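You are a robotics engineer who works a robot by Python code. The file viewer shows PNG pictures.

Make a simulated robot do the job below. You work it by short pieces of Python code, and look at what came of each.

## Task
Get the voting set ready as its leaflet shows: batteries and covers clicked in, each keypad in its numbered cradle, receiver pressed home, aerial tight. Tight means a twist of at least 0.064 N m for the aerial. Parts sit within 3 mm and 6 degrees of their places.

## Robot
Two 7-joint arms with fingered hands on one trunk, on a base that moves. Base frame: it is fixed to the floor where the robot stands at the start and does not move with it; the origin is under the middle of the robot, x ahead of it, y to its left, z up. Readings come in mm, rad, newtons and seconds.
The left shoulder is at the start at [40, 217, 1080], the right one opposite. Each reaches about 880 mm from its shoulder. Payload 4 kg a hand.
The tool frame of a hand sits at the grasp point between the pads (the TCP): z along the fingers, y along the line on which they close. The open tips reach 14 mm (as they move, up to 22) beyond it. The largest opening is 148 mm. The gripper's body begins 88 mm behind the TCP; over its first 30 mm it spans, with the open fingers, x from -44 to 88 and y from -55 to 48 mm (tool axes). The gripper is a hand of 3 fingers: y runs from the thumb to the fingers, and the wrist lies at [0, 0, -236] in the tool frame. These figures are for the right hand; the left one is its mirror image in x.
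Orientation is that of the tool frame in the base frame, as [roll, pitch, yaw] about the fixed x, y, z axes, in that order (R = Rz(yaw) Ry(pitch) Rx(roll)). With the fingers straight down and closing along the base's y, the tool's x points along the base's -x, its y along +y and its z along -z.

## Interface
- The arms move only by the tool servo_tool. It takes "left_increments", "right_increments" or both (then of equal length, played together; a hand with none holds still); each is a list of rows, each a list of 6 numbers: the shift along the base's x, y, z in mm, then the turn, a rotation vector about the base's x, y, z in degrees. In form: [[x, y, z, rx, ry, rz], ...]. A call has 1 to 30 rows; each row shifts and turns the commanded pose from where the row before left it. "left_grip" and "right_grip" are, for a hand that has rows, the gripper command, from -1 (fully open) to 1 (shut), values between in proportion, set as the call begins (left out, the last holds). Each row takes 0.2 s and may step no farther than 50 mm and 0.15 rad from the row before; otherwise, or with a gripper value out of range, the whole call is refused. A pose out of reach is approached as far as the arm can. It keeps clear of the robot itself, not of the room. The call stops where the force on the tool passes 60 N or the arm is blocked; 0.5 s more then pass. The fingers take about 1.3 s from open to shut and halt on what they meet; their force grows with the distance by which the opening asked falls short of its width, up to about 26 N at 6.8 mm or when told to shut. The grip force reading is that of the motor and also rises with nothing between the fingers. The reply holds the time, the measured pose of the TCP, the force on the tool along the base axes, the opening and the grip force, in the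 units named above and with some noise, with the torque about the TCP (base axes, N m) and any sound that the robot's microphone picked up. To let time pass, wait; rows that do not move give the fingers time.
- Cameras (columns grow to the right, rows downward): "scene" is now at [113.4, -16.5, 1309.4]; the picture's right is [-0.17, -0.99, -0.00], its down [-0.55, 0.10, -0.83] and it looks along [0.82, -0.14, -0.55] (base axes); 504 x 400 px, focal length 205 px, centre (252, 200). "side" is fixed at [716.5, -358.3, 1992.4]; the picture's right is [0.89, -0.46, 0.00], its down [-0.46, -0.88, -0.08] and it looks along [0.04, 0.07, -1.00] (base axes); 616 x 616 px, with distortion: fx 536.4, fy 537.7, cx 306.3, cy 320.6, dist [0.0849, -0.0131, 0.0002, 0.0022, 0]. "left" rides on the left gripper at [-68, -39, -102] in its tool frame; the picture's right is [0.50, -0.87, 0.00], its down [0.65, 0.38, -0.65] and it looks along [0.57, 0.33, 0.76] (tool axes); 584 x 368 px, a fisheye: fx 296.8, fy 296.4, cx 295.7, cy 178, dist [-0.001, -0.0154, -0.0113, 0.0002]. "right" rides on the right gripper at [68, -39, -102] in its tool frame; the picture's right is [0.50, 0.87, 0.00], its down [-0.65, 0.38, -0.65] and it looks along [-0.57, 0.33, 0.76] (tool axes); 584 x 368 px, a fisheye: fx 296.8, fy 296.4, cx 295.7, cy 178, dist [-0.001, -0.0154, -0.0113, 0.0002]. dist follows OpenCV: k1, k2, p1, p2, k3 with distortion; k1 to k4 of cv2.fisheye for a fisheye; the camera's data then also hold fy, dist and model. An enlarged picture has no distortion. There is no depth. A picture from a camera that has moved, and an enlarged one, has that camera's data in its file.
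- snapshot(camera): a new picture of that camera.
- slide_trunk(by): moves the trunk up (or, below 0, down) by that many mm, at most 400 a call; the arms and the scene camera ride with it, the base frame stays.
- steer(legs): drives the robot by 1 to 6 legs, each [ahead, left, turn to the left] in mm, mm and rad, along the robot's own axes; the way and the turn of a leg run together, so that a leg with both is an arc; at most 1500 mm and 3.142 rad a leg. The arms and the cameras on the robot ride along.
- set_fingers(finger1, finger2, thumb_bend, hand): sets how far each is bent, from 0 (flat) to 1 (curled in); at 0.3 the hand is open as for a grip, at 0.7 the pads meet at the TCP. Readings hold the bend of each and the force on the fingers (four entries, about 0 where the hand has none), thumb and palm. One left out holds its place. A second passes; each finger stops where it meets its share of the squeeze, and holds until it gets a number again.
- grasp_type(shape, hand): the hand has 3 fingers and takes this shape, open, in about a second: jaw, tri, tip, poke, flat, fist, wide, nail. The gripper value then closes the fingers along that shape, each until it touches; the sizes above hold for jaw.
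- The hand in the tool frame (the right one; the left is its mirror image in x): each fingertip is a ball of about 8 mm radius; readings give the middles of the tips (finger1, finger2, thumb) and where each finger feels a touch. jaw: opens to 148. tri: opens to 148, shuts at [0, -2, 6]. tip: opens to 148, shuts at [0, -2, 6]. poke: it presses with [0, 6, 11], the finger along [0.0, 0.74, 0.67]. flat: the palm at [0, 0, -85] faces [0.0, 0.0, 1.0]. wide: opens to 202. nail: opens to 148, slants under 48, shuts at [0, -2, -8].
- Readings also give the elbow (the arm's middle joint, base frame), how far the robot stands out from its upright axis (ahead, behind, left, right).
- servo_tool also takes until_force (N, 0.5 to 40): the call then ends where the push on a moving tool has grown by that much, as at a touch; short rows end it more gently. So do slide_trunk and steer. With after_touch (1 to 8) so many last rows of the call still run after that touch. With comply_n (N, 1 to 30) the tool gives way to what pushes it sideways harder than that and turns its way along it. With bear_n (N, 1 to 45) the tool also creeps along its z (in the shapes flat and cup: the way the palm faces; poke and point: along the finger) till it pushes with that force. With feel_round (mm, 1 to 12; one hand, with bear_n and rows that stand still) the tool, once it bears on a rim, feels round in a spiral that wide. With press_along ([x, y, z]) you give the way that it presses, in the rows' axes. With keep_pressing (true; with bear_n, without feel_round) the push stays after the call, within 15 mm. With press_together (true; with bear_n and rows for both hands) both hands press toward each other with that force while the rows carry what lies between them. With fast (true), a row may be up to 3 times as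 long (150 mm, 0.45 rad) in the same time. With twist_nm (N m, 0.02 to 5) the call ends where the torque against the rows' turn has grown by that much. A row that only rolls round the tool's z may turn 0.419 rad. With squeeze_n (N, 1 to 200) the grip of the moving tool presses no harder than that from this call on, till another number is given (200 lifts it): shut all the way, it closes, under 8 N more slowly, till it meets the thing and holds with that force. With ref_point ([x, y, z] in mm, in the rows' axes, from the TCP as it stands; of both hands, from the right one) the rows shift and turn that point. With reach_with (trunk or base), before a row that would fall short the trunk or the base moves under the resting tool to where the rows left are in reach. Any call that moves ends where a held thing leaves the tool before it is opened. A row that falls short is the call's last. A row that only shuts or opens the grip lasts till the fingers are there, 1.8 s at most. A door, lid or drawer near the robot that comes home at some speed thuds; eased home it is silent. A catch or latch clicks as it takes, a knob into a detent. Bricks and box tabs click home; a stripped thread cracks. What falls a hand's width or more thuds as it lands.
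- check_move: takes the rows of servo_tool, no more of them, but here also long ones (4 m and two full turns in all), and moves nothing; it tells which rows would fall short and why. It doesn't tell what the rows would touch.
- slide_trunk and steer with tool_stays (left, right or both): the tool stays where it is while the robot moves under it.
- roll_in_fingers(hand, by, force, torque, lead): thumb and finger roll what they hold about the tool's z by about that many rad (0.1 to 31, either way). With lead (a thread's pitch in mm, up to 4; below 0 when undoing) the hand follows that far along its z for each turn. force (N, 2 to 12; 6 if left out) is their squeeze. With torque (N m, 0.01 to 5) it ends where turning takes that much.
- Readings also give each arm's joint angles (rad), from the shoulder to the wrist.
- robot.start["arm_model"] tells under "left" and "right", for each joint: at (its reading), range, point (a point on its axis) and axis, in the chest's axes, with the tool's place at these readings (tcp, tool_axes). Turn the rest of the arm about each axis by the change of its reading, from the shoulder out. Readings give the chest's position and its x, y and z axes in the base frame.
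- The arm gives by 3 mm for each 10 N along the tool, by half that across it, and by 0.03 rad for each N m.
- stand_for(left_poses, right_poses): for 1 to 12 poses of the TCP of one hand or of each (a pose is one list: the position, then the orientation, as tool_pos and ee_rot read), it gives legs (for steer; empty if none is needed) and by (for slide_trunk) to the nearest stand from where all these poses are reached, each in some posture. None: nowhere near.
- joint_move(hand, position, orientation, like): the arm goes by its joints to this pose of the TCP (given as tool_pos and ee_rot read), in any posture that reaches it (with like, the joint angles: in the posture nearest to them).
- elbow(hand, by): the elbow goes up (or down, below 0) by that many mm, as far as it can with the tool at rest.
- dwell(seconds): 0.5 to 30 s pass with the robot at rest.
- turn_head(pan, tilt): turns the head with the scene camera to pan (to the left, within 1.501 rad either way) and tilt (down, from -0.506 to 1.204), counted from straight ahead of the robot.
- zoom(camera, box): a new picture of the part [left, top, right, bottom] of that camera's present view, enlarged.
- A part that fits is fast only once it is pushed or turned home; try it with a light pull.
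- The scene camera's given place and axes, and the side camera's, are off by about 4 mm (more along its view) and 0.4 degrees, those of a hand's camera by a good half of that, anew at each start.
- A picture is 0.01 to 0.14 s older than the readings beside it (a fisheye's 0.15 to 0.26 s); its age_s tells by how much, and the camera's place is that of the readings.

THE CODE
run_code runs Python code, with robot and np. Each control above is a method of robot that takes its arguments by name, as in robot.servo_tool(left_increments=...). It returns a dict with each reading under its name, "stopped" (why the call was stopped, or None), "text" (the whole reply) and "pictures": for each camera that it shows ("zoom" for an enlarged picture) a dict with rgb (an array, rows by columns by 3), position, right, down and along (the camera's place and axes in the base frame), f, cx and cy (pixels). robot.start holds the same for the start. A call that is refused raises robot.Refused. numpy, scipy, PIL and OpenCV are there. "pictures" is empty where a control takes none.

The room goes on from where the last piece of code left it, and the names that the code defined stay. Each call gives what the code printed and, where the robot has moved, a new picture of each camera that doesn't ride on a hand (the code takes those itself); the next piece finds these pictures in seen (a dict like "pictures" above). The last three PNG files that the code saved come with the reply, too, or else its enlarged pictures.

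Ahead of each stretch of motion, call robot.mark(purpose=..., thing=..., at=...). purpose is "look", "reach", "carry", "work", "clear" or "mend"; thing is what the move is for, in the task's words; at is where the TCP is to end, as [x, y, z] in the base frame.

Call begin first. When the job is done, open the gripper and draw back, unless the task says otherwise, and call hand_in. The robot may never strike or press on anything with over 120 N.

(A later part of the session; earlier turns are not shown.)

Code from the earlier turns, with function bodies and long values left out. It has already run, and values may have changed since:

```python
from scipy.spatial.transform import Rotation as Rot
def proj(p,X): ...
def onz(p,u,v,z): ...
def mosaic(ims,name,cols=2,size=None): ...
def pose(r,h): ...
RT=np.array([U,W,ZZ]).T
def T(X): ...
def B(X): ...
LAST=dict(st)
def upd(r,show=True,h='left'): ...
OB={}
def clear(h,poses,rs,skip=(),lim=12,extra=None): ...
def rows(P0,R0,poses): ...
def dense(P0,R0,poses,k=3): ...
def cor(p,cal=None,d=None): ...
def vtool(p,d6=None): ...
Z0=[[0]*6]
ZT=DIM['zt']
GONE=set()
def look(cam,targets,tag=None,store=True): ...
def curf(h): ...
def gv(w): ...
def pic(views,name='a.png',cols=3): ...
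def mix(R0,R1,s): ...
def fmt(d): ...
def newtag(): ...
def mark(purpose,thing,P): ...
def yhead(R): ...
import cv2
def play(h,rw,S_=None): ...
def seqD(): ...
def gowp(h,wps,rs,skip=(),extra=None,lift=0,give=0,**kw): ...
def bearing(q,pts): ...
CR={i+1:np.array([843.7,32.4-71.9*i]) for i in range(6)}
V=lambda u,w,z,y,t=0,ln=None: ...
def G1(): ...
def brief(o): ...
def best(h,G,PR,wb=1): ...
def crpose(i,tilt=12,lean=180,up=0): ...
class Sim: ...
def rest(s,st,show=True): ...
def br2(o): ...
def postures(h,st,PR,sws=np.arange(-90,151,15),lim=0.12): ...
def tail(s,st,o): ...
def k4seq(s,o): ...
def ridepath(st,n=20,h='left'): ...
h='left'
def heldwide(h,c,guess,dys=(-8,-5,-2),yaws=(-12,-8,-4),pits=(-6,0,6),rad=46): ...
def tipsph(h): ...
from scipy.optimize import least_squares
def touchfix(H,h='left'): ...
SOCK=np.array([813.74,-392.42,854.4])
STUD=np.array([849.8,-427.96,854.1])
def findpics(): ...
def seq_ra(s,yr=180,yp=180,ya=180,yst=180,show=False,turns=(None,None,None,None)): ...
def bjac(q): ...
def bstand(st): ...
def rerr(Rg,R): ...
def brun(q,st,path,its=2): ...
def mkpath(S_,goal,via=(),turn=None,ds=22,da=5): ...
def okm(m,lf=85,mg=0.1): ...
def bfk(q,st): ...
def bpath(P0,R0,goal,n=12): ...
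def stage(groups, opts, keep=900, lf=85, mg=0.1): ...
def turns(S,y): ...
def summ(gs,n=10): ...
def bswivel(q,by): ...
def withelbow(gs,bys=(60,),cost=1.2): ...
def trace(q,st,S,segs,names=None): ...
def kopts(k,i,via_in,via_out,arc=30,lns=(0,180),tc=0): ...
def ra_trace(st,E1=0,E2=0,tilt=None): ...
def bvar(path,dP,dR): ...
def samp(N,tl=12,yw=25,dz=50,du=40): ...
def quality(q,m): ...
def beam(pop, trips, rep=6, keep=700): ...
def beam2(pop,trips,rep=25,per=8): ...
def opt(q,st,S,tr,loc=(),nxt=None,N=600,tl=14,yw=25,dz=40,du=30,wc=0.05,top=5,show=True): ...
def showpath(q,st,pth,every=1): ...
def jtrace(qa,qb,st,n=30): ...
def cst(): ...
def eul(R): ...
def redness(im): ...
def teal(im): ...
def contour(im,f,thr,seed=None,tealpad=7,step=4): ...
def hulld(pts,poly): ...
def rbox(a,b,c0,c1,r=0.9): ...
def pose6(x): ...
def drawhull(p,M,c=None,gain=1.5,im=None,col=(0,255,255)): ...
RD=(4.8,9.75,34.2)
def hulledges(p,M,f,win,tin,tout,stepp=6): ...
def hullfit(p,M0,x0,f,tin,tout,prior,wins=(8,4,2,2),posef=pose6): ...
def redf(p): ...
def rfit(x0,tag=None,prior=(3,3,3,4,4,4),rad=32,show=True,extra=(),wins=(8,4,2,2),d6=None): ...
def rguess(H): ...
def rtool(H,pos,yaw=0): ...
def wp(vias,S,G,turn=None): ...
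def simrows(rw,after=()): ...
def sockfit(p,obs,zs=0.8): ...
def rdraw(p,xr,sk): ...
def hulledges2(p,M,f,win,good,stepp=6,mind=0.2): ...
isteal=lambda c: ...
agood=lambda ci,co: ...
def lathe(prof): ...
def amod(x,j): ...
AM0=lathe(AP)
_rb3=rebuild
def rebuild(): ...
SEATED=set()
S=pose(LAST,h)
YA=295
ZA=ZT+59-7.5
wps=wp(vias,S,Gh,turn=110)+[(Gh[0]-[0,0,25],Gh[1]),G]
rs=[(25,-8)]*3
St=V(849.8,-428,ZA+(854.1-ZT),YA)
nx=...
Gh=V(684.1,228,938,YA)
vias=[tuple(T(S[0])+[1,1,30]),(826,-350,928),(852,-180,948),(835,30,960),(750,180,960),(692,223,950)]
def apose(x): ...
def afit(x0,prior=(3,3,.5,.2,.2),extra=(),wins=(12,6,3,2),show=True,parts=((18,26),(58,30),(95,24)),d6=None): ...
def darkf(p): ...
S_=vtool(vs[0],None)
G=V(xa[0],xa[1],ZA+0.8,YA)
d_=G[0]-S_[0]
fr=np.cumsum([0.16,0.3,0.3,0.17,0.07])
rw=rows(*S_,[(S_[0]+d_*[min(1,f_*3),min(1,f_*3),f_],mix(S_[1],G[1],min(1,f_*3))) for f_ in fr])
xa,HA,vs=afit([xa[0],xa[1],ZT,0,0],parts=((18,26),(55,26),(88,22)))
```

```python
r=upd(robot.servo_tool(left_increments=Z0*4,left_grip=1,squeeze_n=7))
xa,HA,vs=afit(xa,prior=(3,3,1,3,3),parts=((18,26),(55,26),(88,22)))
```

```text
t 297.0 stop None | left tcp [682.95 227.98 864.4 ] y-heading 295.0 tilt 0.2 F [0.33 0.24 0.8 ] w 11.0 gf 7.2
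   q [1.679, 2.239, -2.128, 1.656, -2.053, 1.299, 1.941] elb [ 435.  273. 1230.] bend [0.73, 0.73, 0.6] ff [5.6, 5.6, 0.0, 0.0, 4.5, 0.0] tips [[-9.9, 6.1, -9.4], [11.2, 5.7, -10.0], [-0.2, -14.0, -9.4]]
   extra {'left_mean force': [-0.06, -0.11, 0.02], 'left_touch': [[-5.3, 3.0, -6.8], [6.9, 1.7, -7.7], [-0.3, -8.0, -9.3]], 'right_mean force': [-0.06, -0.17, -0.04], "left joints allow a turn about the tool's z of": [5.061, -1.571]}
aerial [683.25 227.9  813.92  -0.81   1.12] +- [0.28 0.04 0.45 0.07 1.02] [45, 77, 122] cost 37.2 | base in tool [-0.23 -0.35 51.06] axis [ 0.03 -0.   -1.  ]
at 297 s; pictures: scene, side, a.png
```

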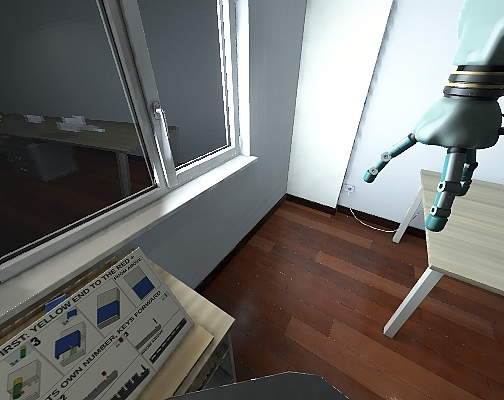

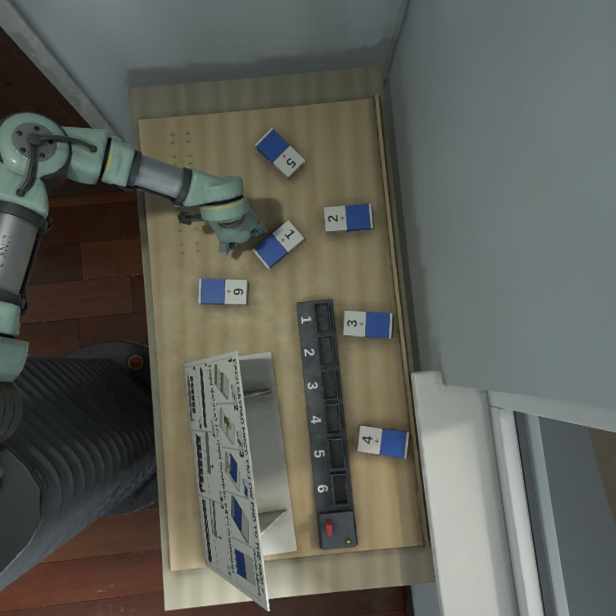

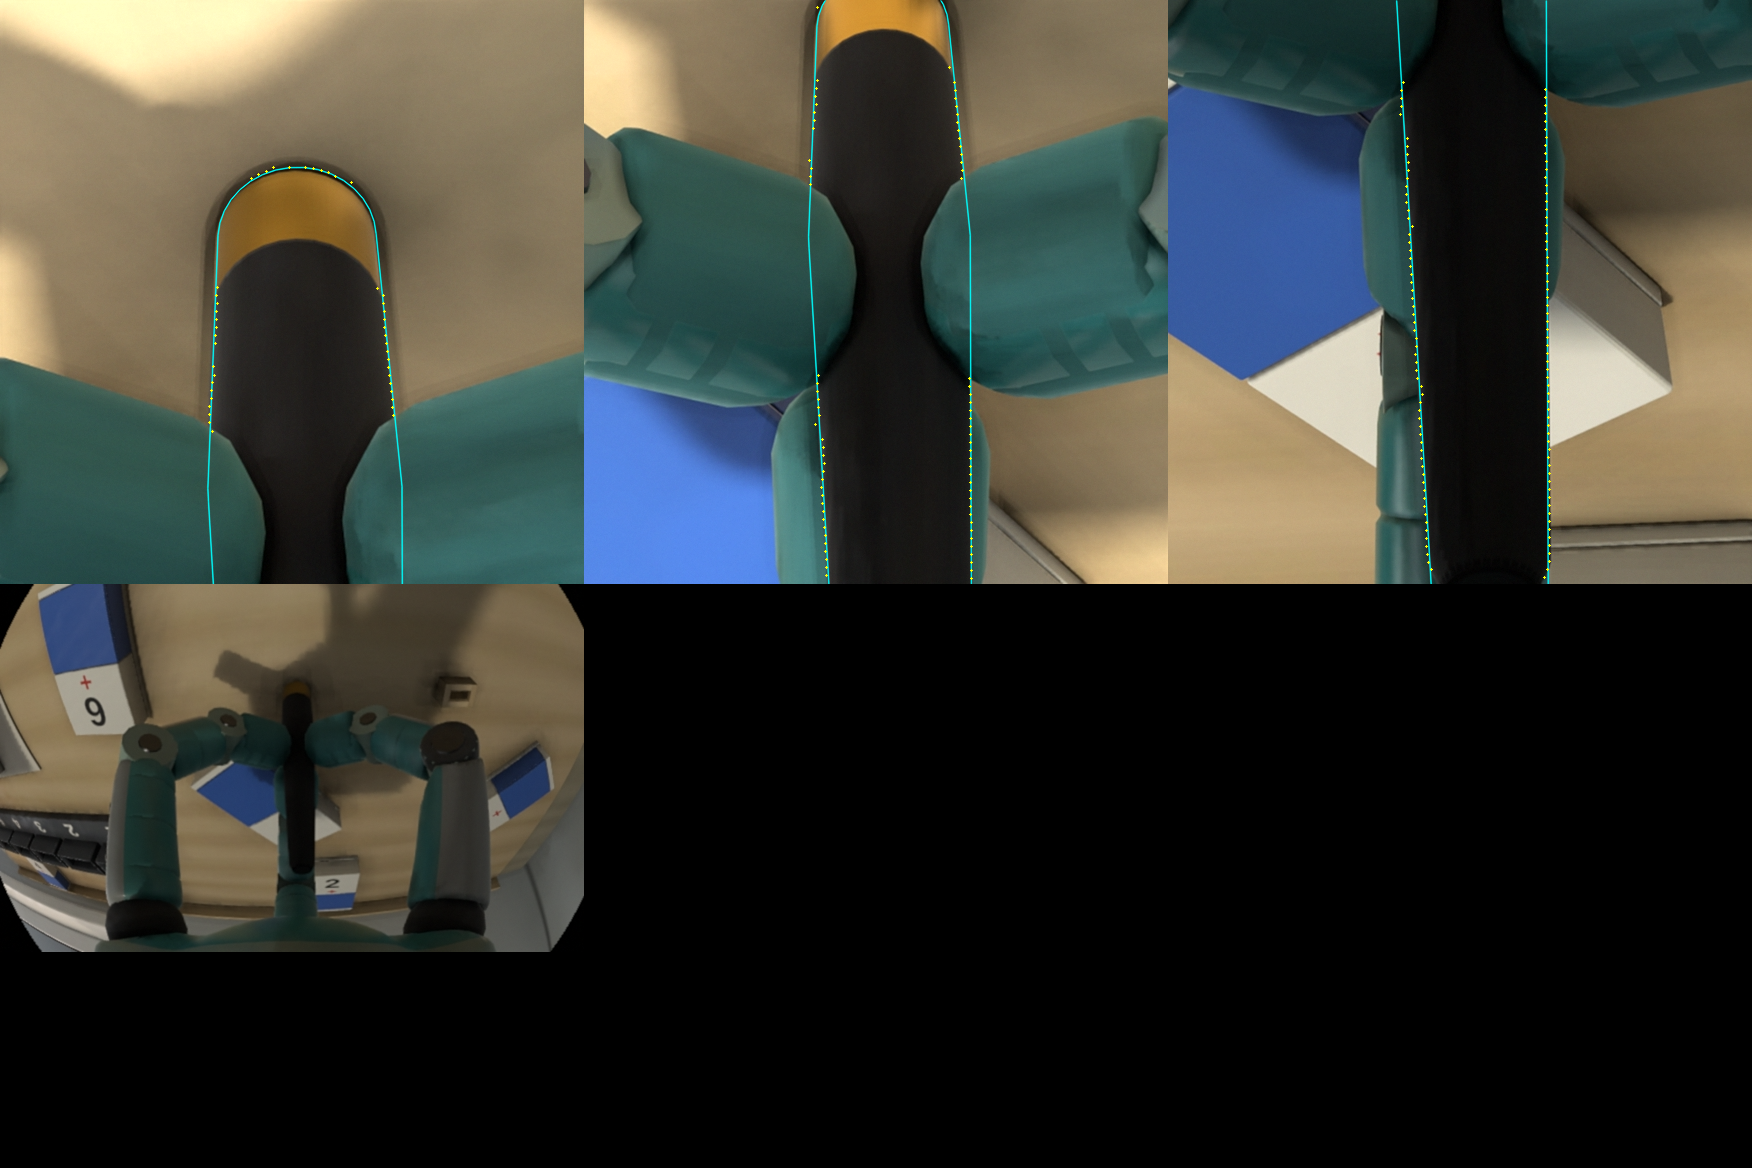

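```python
GONE.add('aerial'); OB['aerial']=OB.get('aerial'); rebuild()
def asph(H): return np.array([(*(H[0]+H[1]*z_),8) for z_ in (7,20,35)])
S=pose(LAST,h); G=V(849.8,-428,854.1+24+51.5,YA)
vias=[tuple(T(S[0])+[3,-1,32]),(735,190,940),(815,90,958),(862,-60,962),(872,-260,955),(858,-405,942)]
rw=gowp(h,wp(vias,S,G,turn=0),curf(h),extra=asph(HA),v=42,lift=6); simrows(rw,nx[2:])
mark('carry','aerial',G[0]); r=upd(robot.servo_tool(left_increments=rw,squeeze_n=12))
def aguess(H):
    P,R=pose(LAST,h); ax=T(R@H[1]); return np.r_[T(P+R@H[0]),np.degrees(-ax[1]),np.degrees(ax[0])]
AParts=((18,26),(55,26),(100,20))
xa,HA,vs=afit(aguess(HA),prior=(3,3,1.5,3,3),parts=AParts,extra=[('stud',STUD-[0,0,2],16),('recv',SOCK+[0,0,14],32)])
```

```text
21 rows; clear {}
  chk: every row is in reach
  sim: q end [ 1.46  0.55 -1.75  0.77 -1.95  1.6   2.59] max err 0.0 elbow end [ 690. -207. 1226.] w range -207.0 278.0 zmin 1226.0 leaf 135
  sim [ 1.46  0.55 -1.75  0.78 -1.94  1.6   2.58] e0 lf135 mg0.33 ew275 [ 690. -207. 1226.]
   0      [ 1.41  0.53 -1.74  0.73 -1.93  1.56  2.58] e0 lf117 mg0.42 sp0.03 [ 685. -213. 1211.]
   1      [ 1.46  0.5  -1.95  0.7  -1.71  1.44 -2.65] e0 lf117 mg0.36 sp0.09 [ 683. -222. 1219.]
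t 301.8 stop None | left tcp [ 852.21 -431.69  930.6 ] y-heading 295.2 tilt 0.1 F [-0.37 -0.69 -0.7 ] w 10.3 gf 12.4
   q [1.452, 0.578, -1.695, 0.826, -2.005, 1.628, 2.604] elb [ 695. -201. 1227.] bend [0.73, 0.73, 0.6] ff [8.9, 8.9, 0.0, 0.1, 8.7, 0.1] tips [[-9.1, 5.4, -8.3], [11.2, 5.7, -10.0], [0.0, -13.2, -9.2]]
   extra {'left_touch': [[-4.4, 2.7, -4.7], [6.4, 2.1, -6.3], [0.2, -8.8, -6.9]], "left joints allow a turn about the tool's z of": [5.585, -0.524]}
aerial [ 851.67 -429.59  879.55    0.23   -0.28] +- [0.08 0.03 0.15 0.02 0.14] [51, 94, 113] cost 15.5 | base in tool [ 0.49 -1.01 50.92] axis [-0. -0. -1.]
at 302 s; pictures: scene, side, a.png
```

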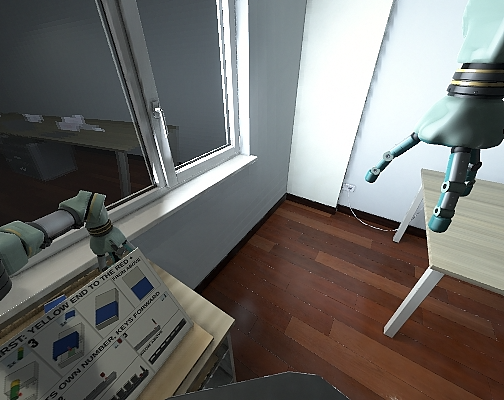

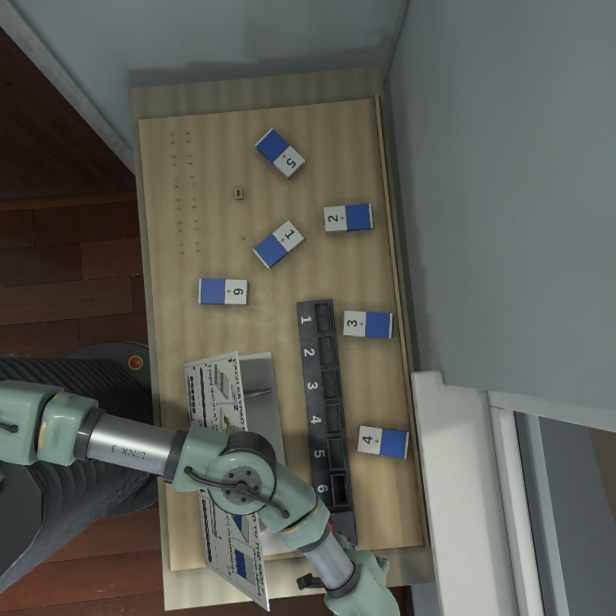

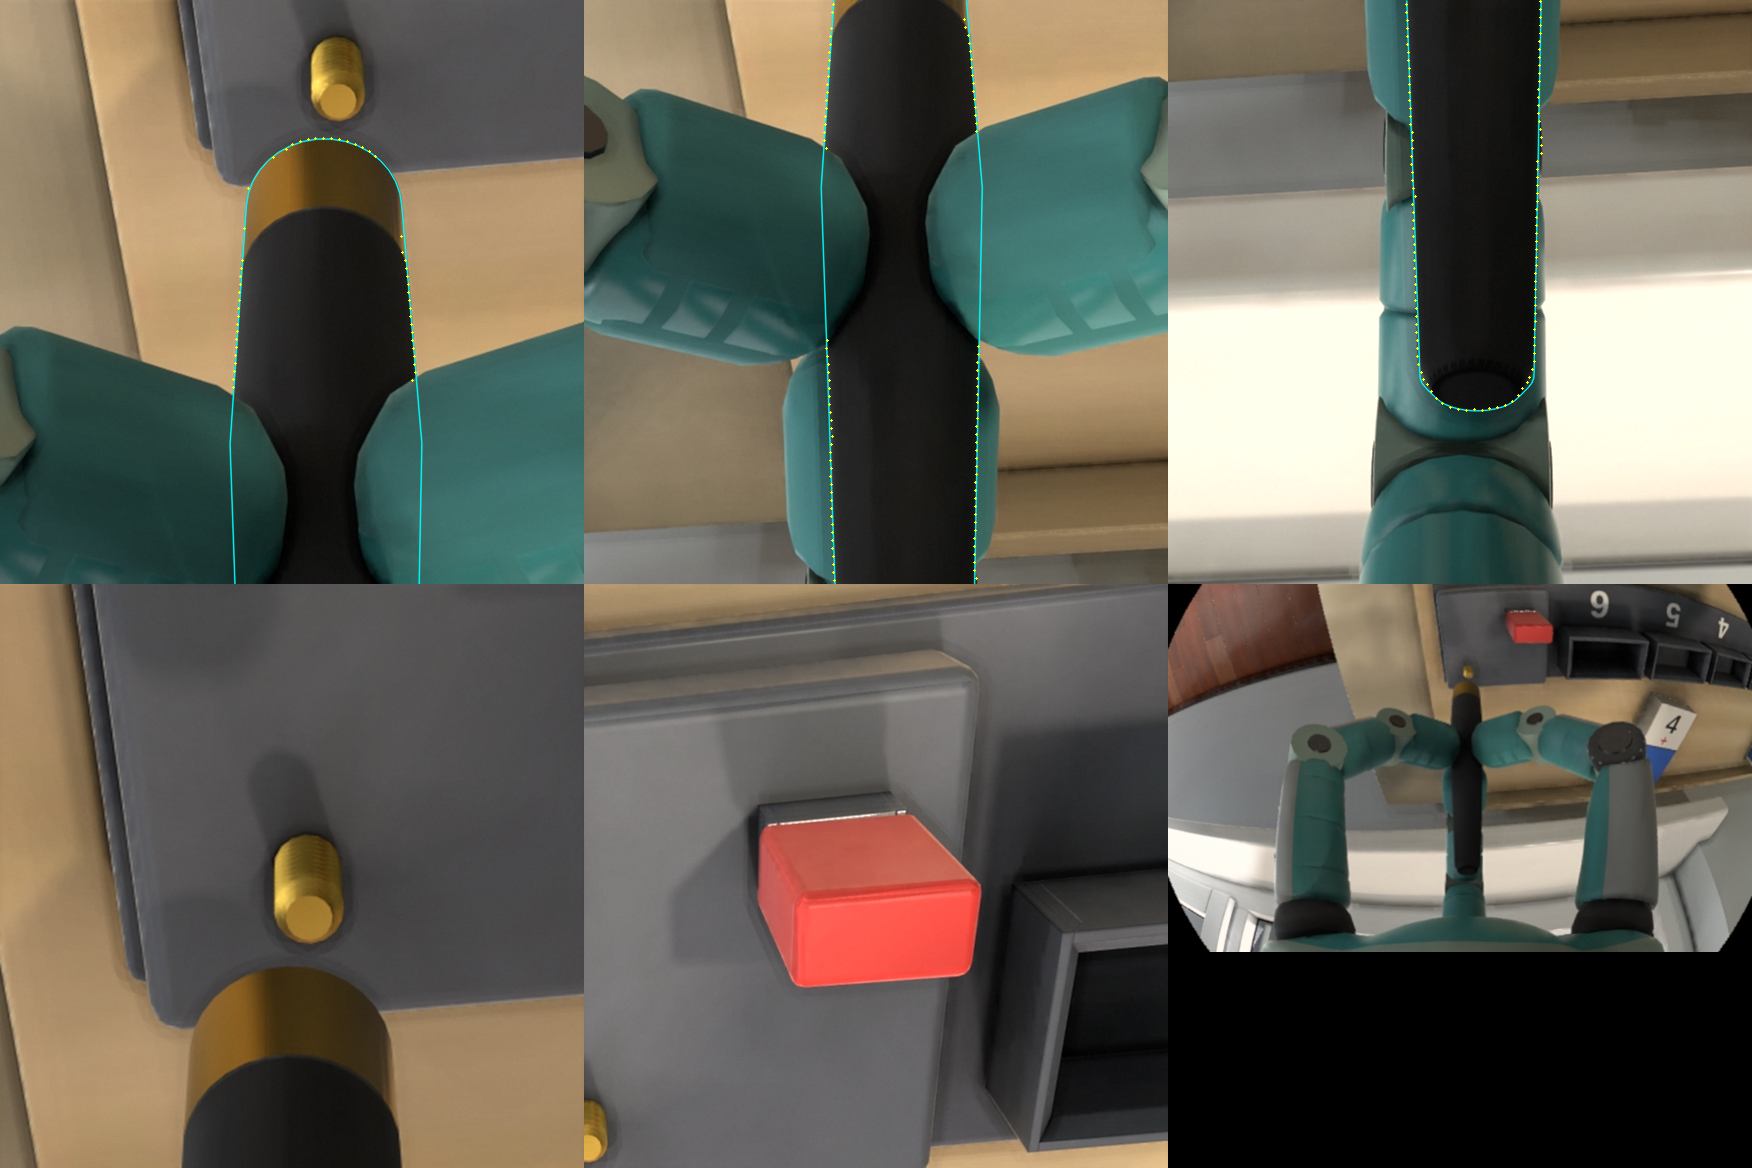

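```python
p=cor(vs[3]); print([T(onz(p,309.5,334,z_)).round(2) for z_ in (853.1,854.1,855.1)])
def recvref(v,show=False):
    p=cor(v); M0=rbox(RD[0]-.03,RD[1]-.03,0,RD[2]-.06); x,c,s_=hullfit(p,M0,np.array([813.7,-392.4,854.8,0,0,0]),redf(p),0.07,0.06,(3,3,0.8,.4,.3,.3),wins=(16,8,4,2,2)); print('receiver',x.round(2),len(c)); P,R=pose6(x); return x,drawhull(p,P+M0@R.T,c)
xq,im=recvref(vs[4]); XQ0=xq.copy()
im2=np.clip(p['rgb']*1.3,0,255).astype(np.uint8); st_=T(onz(p,309.5,334,854.1+xq[2]-854.8)); print('stud',st_, 'rel. to receiver',st_-xq[:3])
im2=drawhull(p,B(st_)+lathe([(2.9,-10.3),(2.9,-1.2),(1.95,0)]),im=im2)
mosaic([im,cv2.resize(im2[180:472,160:452],None,fx=2,fy=2,interpolation=cv2.INTER_CUBIC)],'a.png')
```

```text
[array([ 852.12, -427.68,  853.1 ]), array([ 851.67, -427.66,  854.1 ]), array([ 851.22, -427.64,  855.1 ])]
receiver [ 814.38 -393.19  857.4    -0.67   -0.53   -0.48] 114
stud [ 850.5  -427.61  856.7 ] rel. to receiver [ 36.12 -34.42  -0.7 ]
at 302 s; pictures: a.png
```

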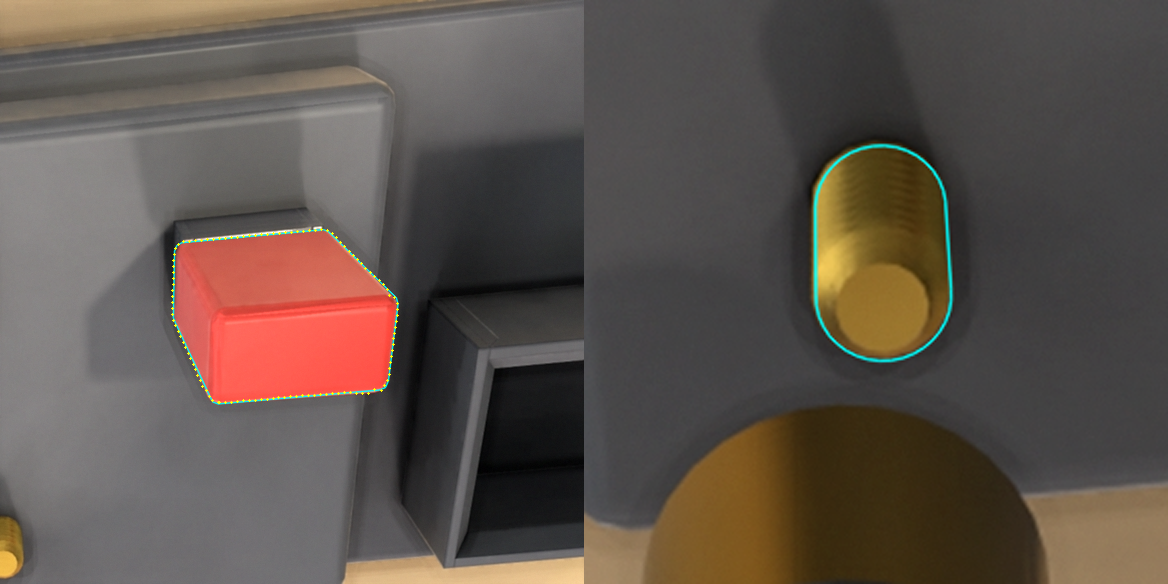

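```python
def recvref(v,z=854.8,sz=0.05):
    p=cor(v); M0=rbox(RD[0]+.03,RD[1]+.1,0,RD[2]+.2); x,c,s_=hullfit(p,M0,np.array([813.7,-392.4,z,0,0,0]),redf(p),0.07,0.06,(3,3,sz,.4,.05,.05),wins=(16,8,4,2,2)); print('receiver',x.round(2),len(c),'cost %.1f'%s_.cost); P,R=pose6(x); return x,drawhull(p,P+M0@R.T,c)
xq0,im=recvref(vs[4],855.3); st0_=T(onz(p,309.5,334,854.6)); DST=st0_-xq0[:3]; print(st0_,DST)
d_=st0_+[0,0,2.0]-xa[:3]; print(d_); db=B(d_)
rw=[[float(x) for x in np.r_[db*w_,0,0,0]] for w_ in ([.7,.7,.4],[.3,.3,.4],[0,0,.2])]
r=upd(robot.servo_tool(left_increments=rw))
xa,HA,vs=afit(aguess(HA),prior=(3,3,1.5,3,3),parts=AParts,extra=[('stud',STUD-[0,0,2],16),('recv',SOCK+[0,0,14],32)])
xq,im=recvref(vs[4],855.3); print('aerial base - stud tip',xa[:3]-(xq[:3]+DST))
```

```text
receiver [ 814.77 -392.76  855.3    -0.24   -0.09   -0.03] 109 cost 29.6
[ 851.45 -427.65  854.6 ] [ 36.68 -34.89  -0.7 ]
[ -0.22   1.94 -22.95]
t 303.3 stop None | left tcp [ 850.7  -427.66  907.2 ] y-heading 295.2 tilt 0.1 F [-1.45  0.39 -0.2 ] w 10.3 gf 11.3
   q [1.408, 0.572, -1.682, 0.81, -2.004, 1.587, 2.613] elb [ 692. -202. 1207.] bend [0.73, 0.73, 0.6] ff [9.0, 9.0, 0.0, 0.0, 8.7, 0.0] tips [[-9.1, 5.4, -8.3], [11.2, 5.7, -10.0], [0.0, -13.2, -9.2]]
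   extra {'left_touch': [[-3.7, 3.2, -4.7], [6.7, 1.8, -5.7], [-0.2, -8.5, -7.2]], "left joints allow a turn about the tool's z of": [5.585, -0.349]}
aerial [ 850.13 -426.61  856.27    0.21    0.48] +- [0.09 0.03 0.16 0.02 0.15] [52, 86, 122] cost 24.1 | base in tool [-0.1 -1.4 51.2] axis [ 0.01  0.01 -1.  ]
receiver [ 815.26 -392.65  855.29   -0.17   -0.08   -0.02] 101 cost 22.5
aerial base - stud tip [-1.8   0.93  1.68]
at 303 s; pictures: scene, side, a.png
```

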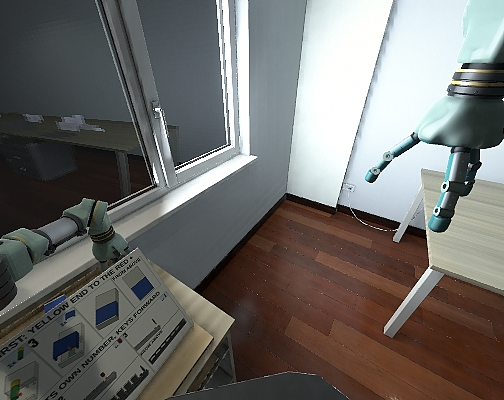

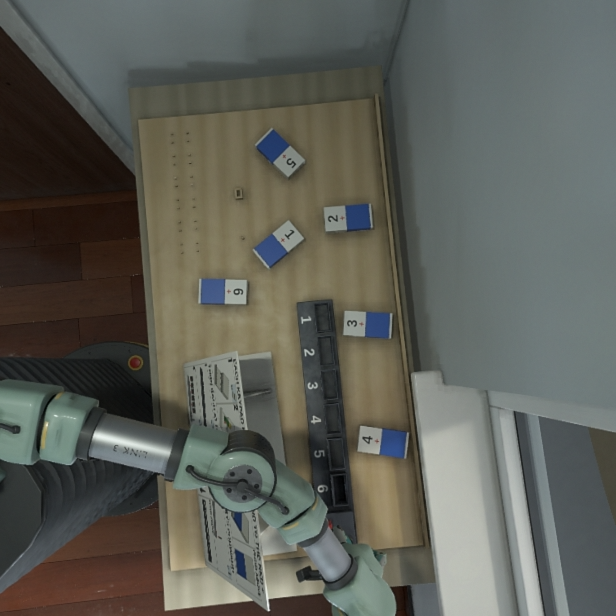

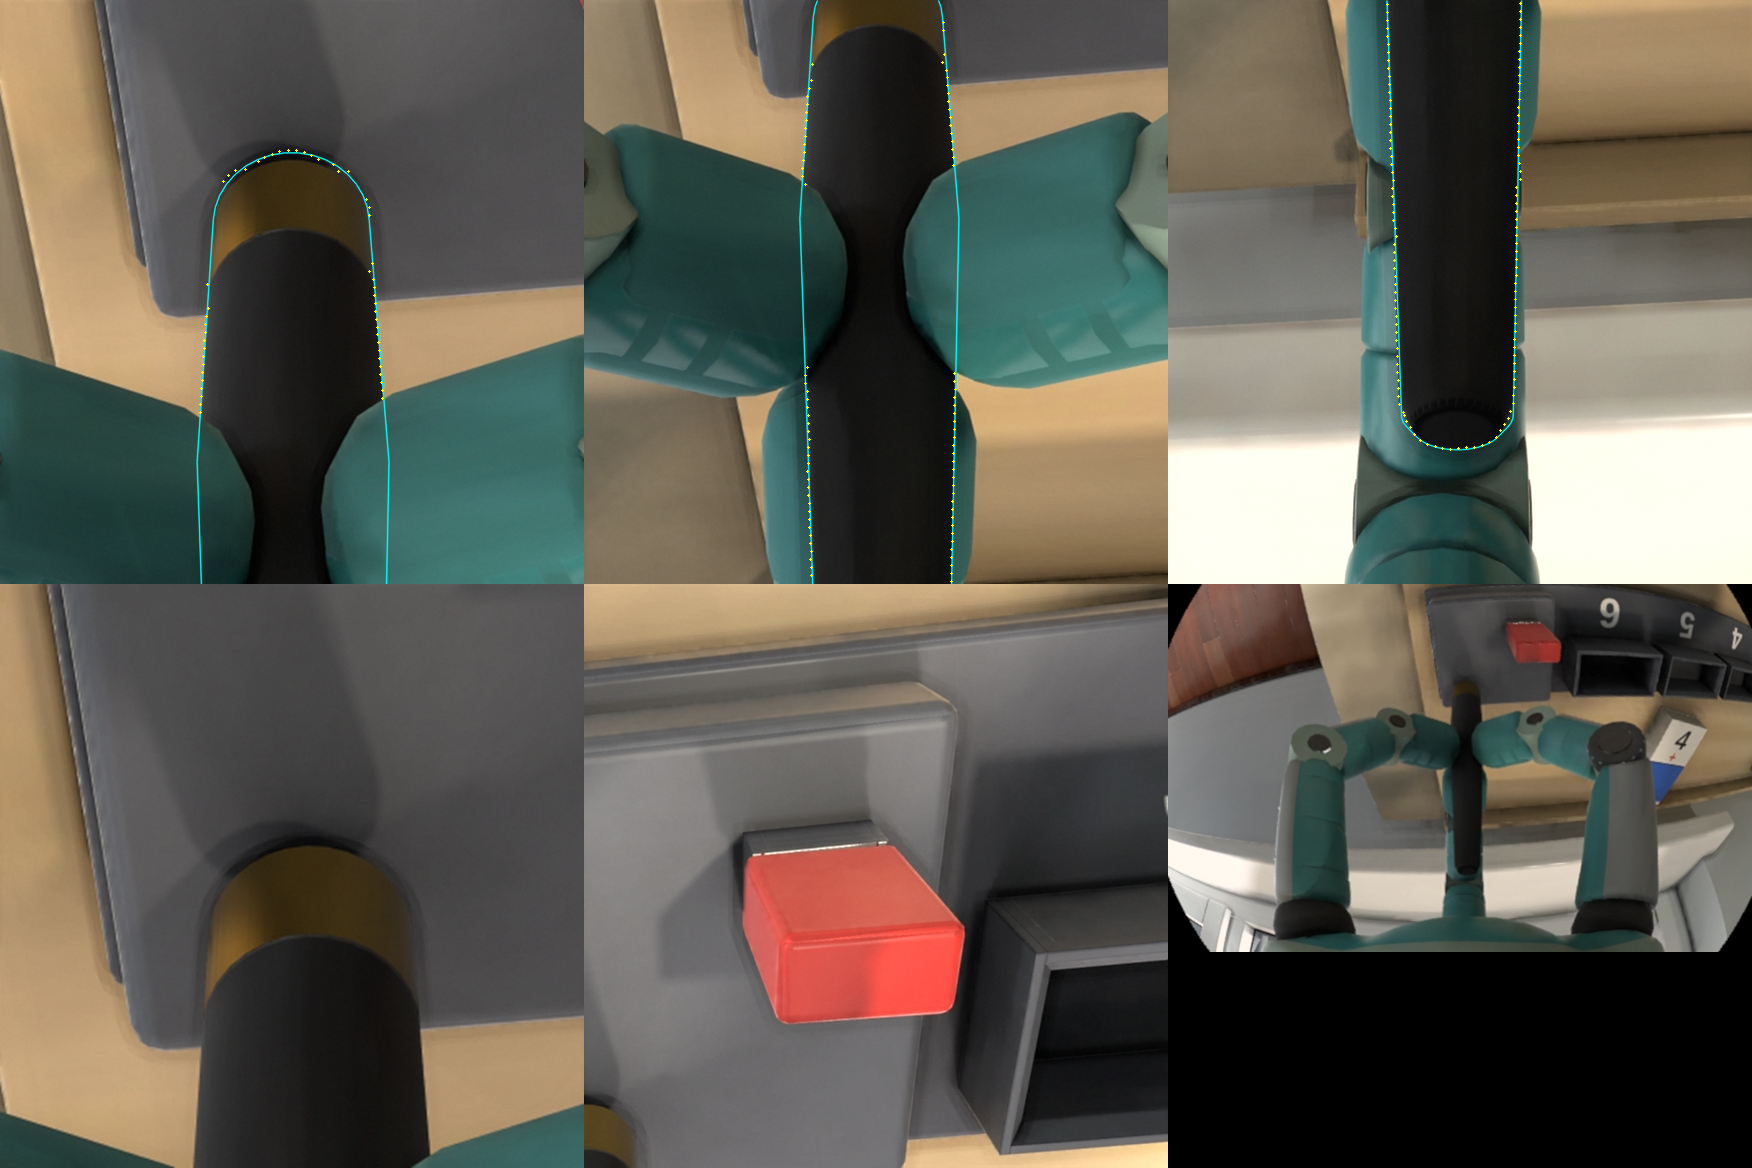

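```python
HA0=(np.array([0.49,-1.01,50.92]),np.array([0,0,-1.]))
rw=[[float(x) for x in np.r_[B([1.1,-0.8,-0.7]),0,0,0]]]+[[0,0,-1.5,0,0,0]]*3+[[0,0,-2.2,0,0,0]]*4
mark('work','aerial',V(849.8,-428,895,YA)[0])
r=upd(robot.servo_tool(left_increments=rw,until_force=4)); print(LAST['left_ft_torque'])
xa,HA,vs=afit(aguess(HA0),prior=(3,3,1.5,3,3),parts=AParts,extra=[('stud',STUD-[0,0,2],16),('recv',SOCK+[0,0,14],32)])
xq,im=recvref(vs[4],855.3); print('aerial base - stud tip',xa[:3]-(xq[:3]+DST))
```

```text
t 305.3 stop stopped in row 8 (left hand): the force on the tool changed by as much as was asked; the commanded pose now lies on the row's line, as far along as the tool got | left tcp [ 851.65 -428.14  901.1 ] y-heading 295.2 tilt 0.1 F [-0.76  0.02  1.2 ] w 10.3 gf 12.2
   q [1.396, 0.562, -1.679, 0.787, -2.0, 1.574, 2.604] elb [ 689. -203. 1208.] bend [0.73, 0.73, 0.6] ff [10.5, 10.0, 0.1, 0.0, 10.0, 0.0] tips [[-9.1, 5.4, -8.3], [11.2, 5.7, -10.0], [0.0, -13.2, -9.2]]
   extra {'left_touch': [[-5.2, 3.2, -5.1], [7.1, 1.7, -4.4], [-0.6, -7.6, -5.9]], "left joints allow a turn about the tool's z of": [5.585, -0.524], 'stopped in row 8 (left hand)': "the force on the tool changed by as much as was asked; the commanded pose now lies on the row's line, as far along as the tool got"}
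[-0.01, -0.01, 0.0]
aerial [ 850.96 -427.06  850.14    0.03    0.31] +- [0.09 0.03 0.17 0.03 0.16] [54, 84, 120] cost 31.4 | base in tool [-0.32 -1.28 51.31] axis [ 0.01  0.   -1.  ]
receiver [ 816.52 -392.22  855.29   -0.34   -0.07   -0.01] 98 cost 17.3
aerial base - stud tip [-2.24  0.05 -4.45]
at 305 s; pictures: scene, side, a.png
```

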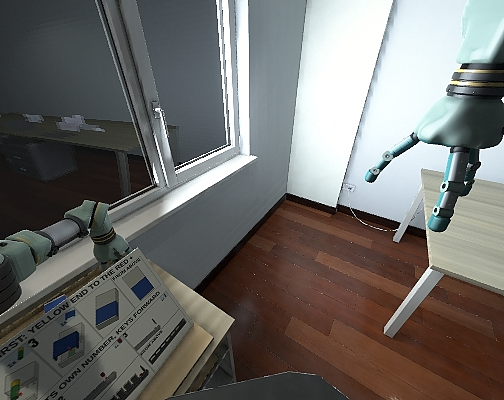

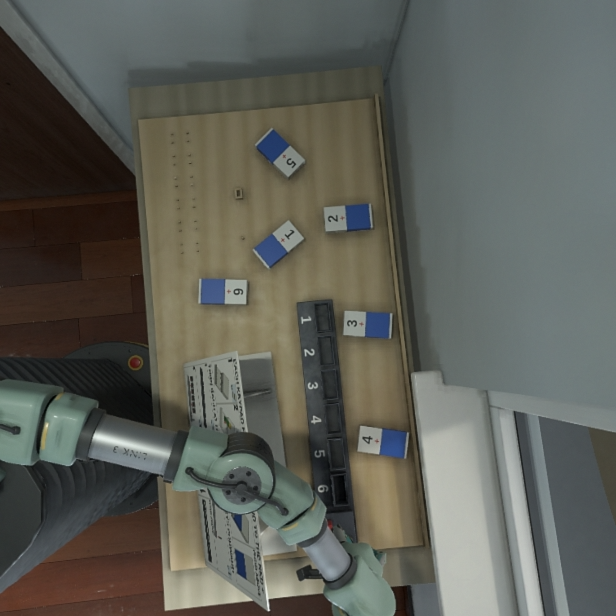

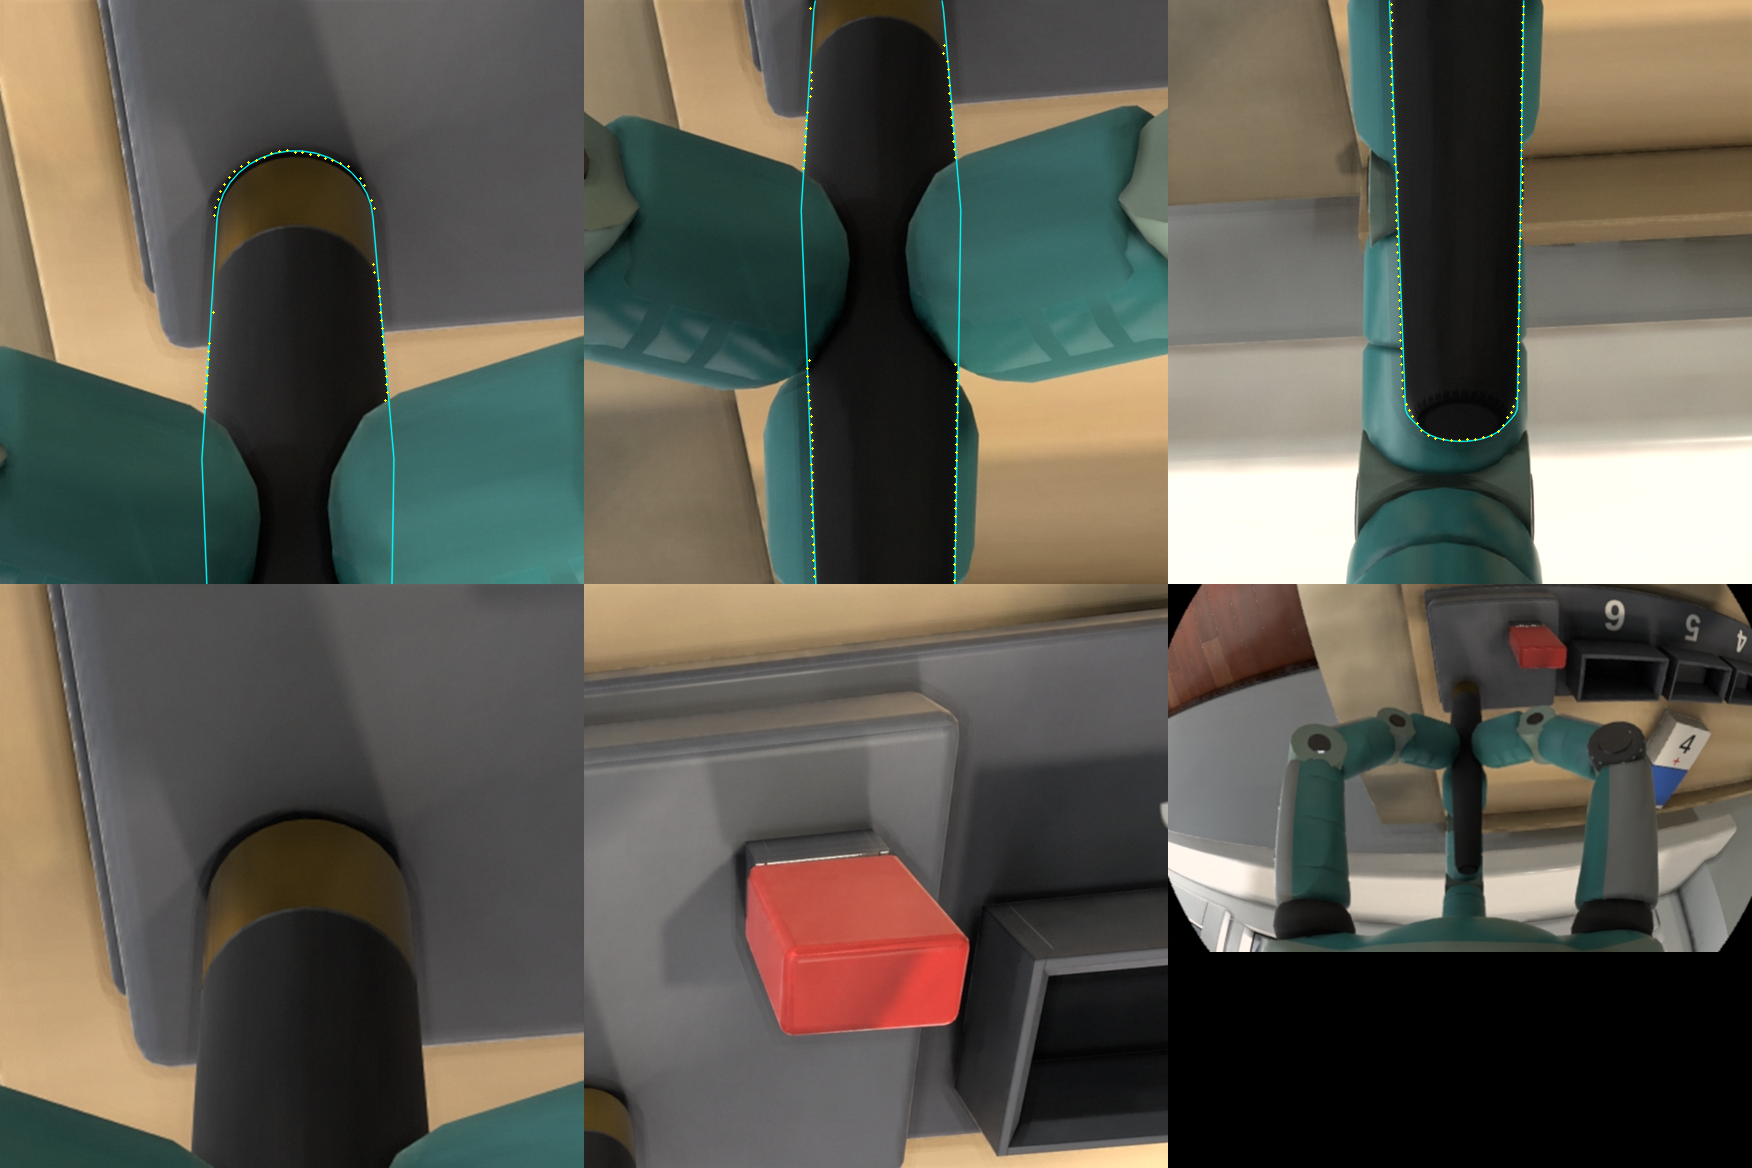

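```python
P0,R0=pose(LAST,h); Y0=yhead(R0)
def rollrows(total,n,ease=True):
    R0=pose(LAST,h)[1]; w_=np.ones(n)
    if ease and n>4: w_[0]=.45; w_[1]=.8; w_[-1]=.5
    return [[0,0,0]+[float(x) for x in R0[:,2]*np.degrees(total)*f_] for f_ in w_/w_.sum()]
rw=rollrows(5.2,18); print(np.array(rw)[:4].round(1)); print(robot.check_move(left_increments=rw)['text'][:200]); simrows(rw)
ref=[float(x) for x in R0@np.array([0.3,-1.0,0])]
try: r=robot.servo_tool(left_increments=rw,bear_n=3,twist_nm=0.05,squeeze_n=8,ref_point=ref)
except robot.Refused as ex: print('refused:',ex); r=None
if r: upd(r); print(LAST['left_ft_torque'])
```

```text
[[  0.    0.    0.    0.   -0.   -8. ]
 [  0.    0.    0.    0.   -0.  -14.2]
 [  0.    0.    0.    0.   -0.  -17.8]
 [  0.    0.    0.    0.   -0.  -17.8]]
every row is in reach
left fingertips at the last pose, as now bent (base frame): [[633.0, -726.0, 910.0], [641.0, -707.0, 910.0], [619.0, -709.0, 910.0]]
  sim [ 1.46  0.51 -1.93  0.7  -1.74  1.47 -2.61] e0 lf111 mg0.39 ew-215 [ 683. -221. 1220.]
t 309.6 stop None | left tcp [ 852.6  -427.55  900.6 ] y-heading 357.0 tilt 0.2 F [ 1.25 -0.68  3.5 ] w 10.8 gf 7.9
   q [1.48, 0.541, -1.943, 0.771, -1.735, 1.452, -2.58] elb [ 689. -215. 1227.] bend [0.73, 0.73, 0.6] ff [6.6, 8.2, 0.0, 0.1, 5.6, 0.0] tips [[-10.1, 5.9, -10.5], [11.2, 5.7, -10.0], [0.0, -13.2, -9.2]]
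   extra {'left_touch': [[-5.6, 3.2, -5.9], [5.6, 2.3, -6.1], [-0.4, -6.5, -7.7]], "left joints allow a turn about the tool's z of": [0.349, -5.585]}
[0.01, -0.05, 0.01]
at 310 s; pictures: scene, side
```

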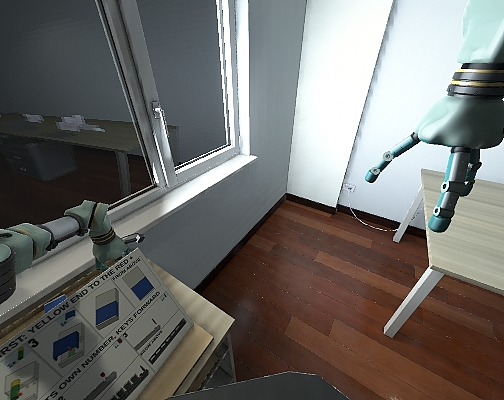

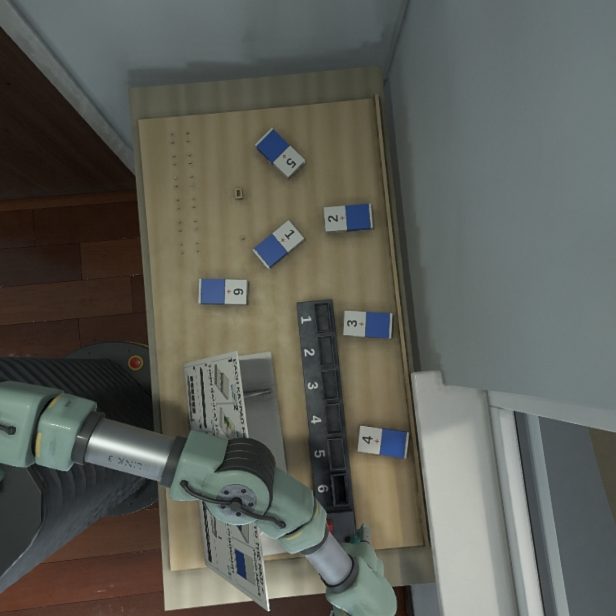

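```python
xa,HA,vs=afit(aguess(HA0),prior=(3,3,1.5,3,3),parts=AParts,extra=[('stud',STUD-[0,0,6],16),('recv',SOCK+[0,0,14],32)])
sv_,_=look('side',[('end',(835,-410,860),70)],newtag()); pic(sv_,'b.png',cols=1)
```

```text
aerial [ 851.49 -428.35  849.42   -0.15   -0.02] +- [0.05 0.07 0.15 0.12 0.08] [51, 83, 113] cost 20.1 | base in tool [-0.69 -0.86 50.8 ] axis [ 0. -0. -1.]
at 310 s; pictures: a.png, b.png
```

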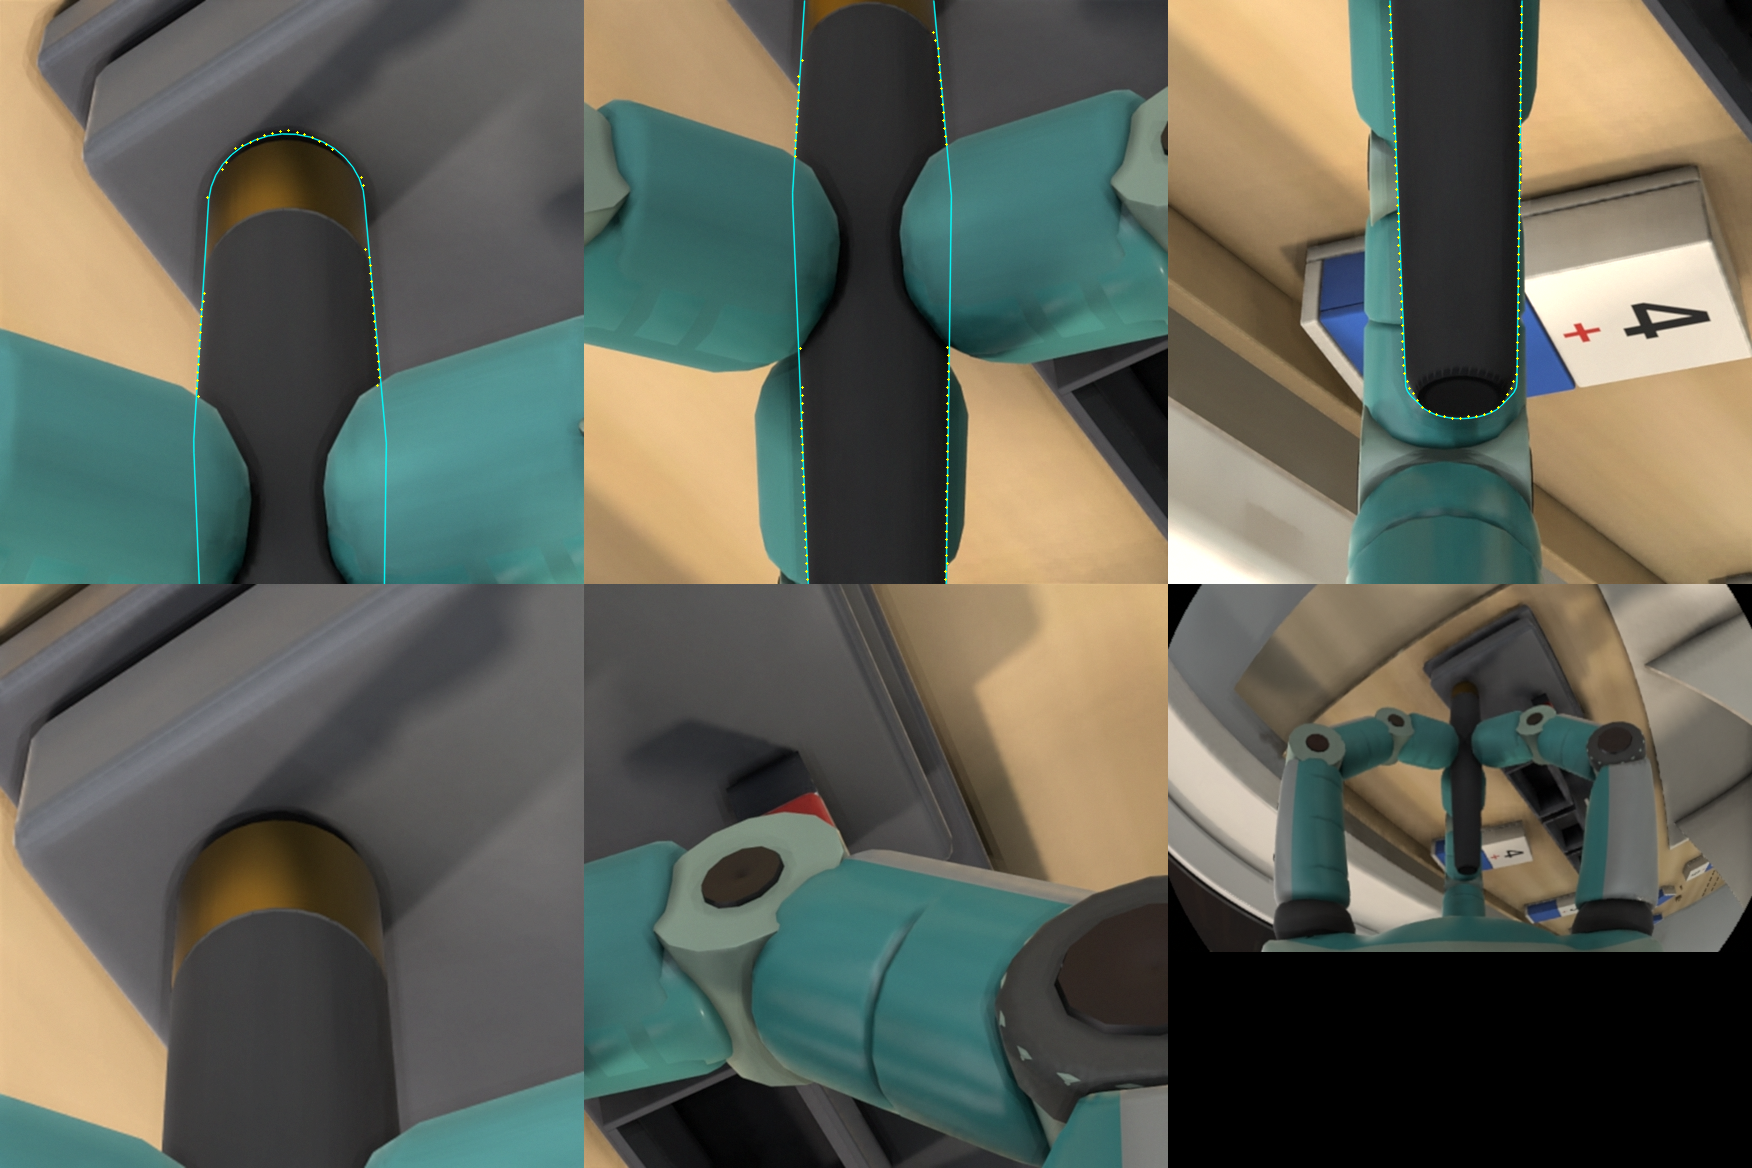

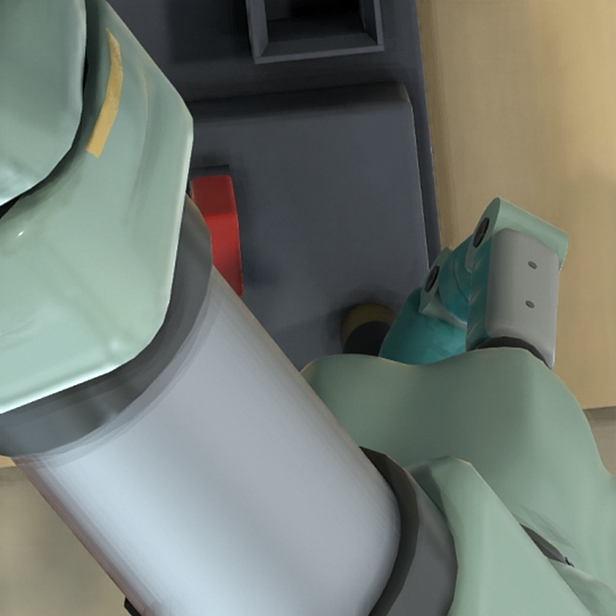

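```python
r=upd(robot.servo_tool(left_increments=[[0,0,1.3,0,0,0]]*3+Z0*2,until_force=6)); print(LAST['left_ft_torque'])
```

```text
t 310.8 stop None | left tcp [ 852.   -427.68  901.1 ] y-heading 356.9 tilt 0.3 F [ 0.87 -0.3  -3.9 ] w 10.1 gf 8.1
   q [1.484, 0.543, -1.943, 0.78, -1.737, 1.456, -2.576] elb [ 690. -214. 1226.] bend [0.73, 0.73, 0.6] ff [5.0, 5.5, 0.1, 0.0, 4.4, 0.0] tips [[-10.1, 5.9, -10.5], [11.2, 5.7, -10.0], [0.0, -13.2, -9.2]]
   extra {'left_mean force': [0.84, -0.97, -3.83], 'left_touch': [[-4.7, 2.5, -8.4], [5.9, 3.0, -7.4], [0.9, -6.9, -8.2]], 'right_mean force': [-0.19, 0.19, 0.02], "left joints allow a turn about the tool's z of": [0.349, -5.585]}
[0.0, 0.03, 0.0]
at 311 s; pictures: scene, side
```

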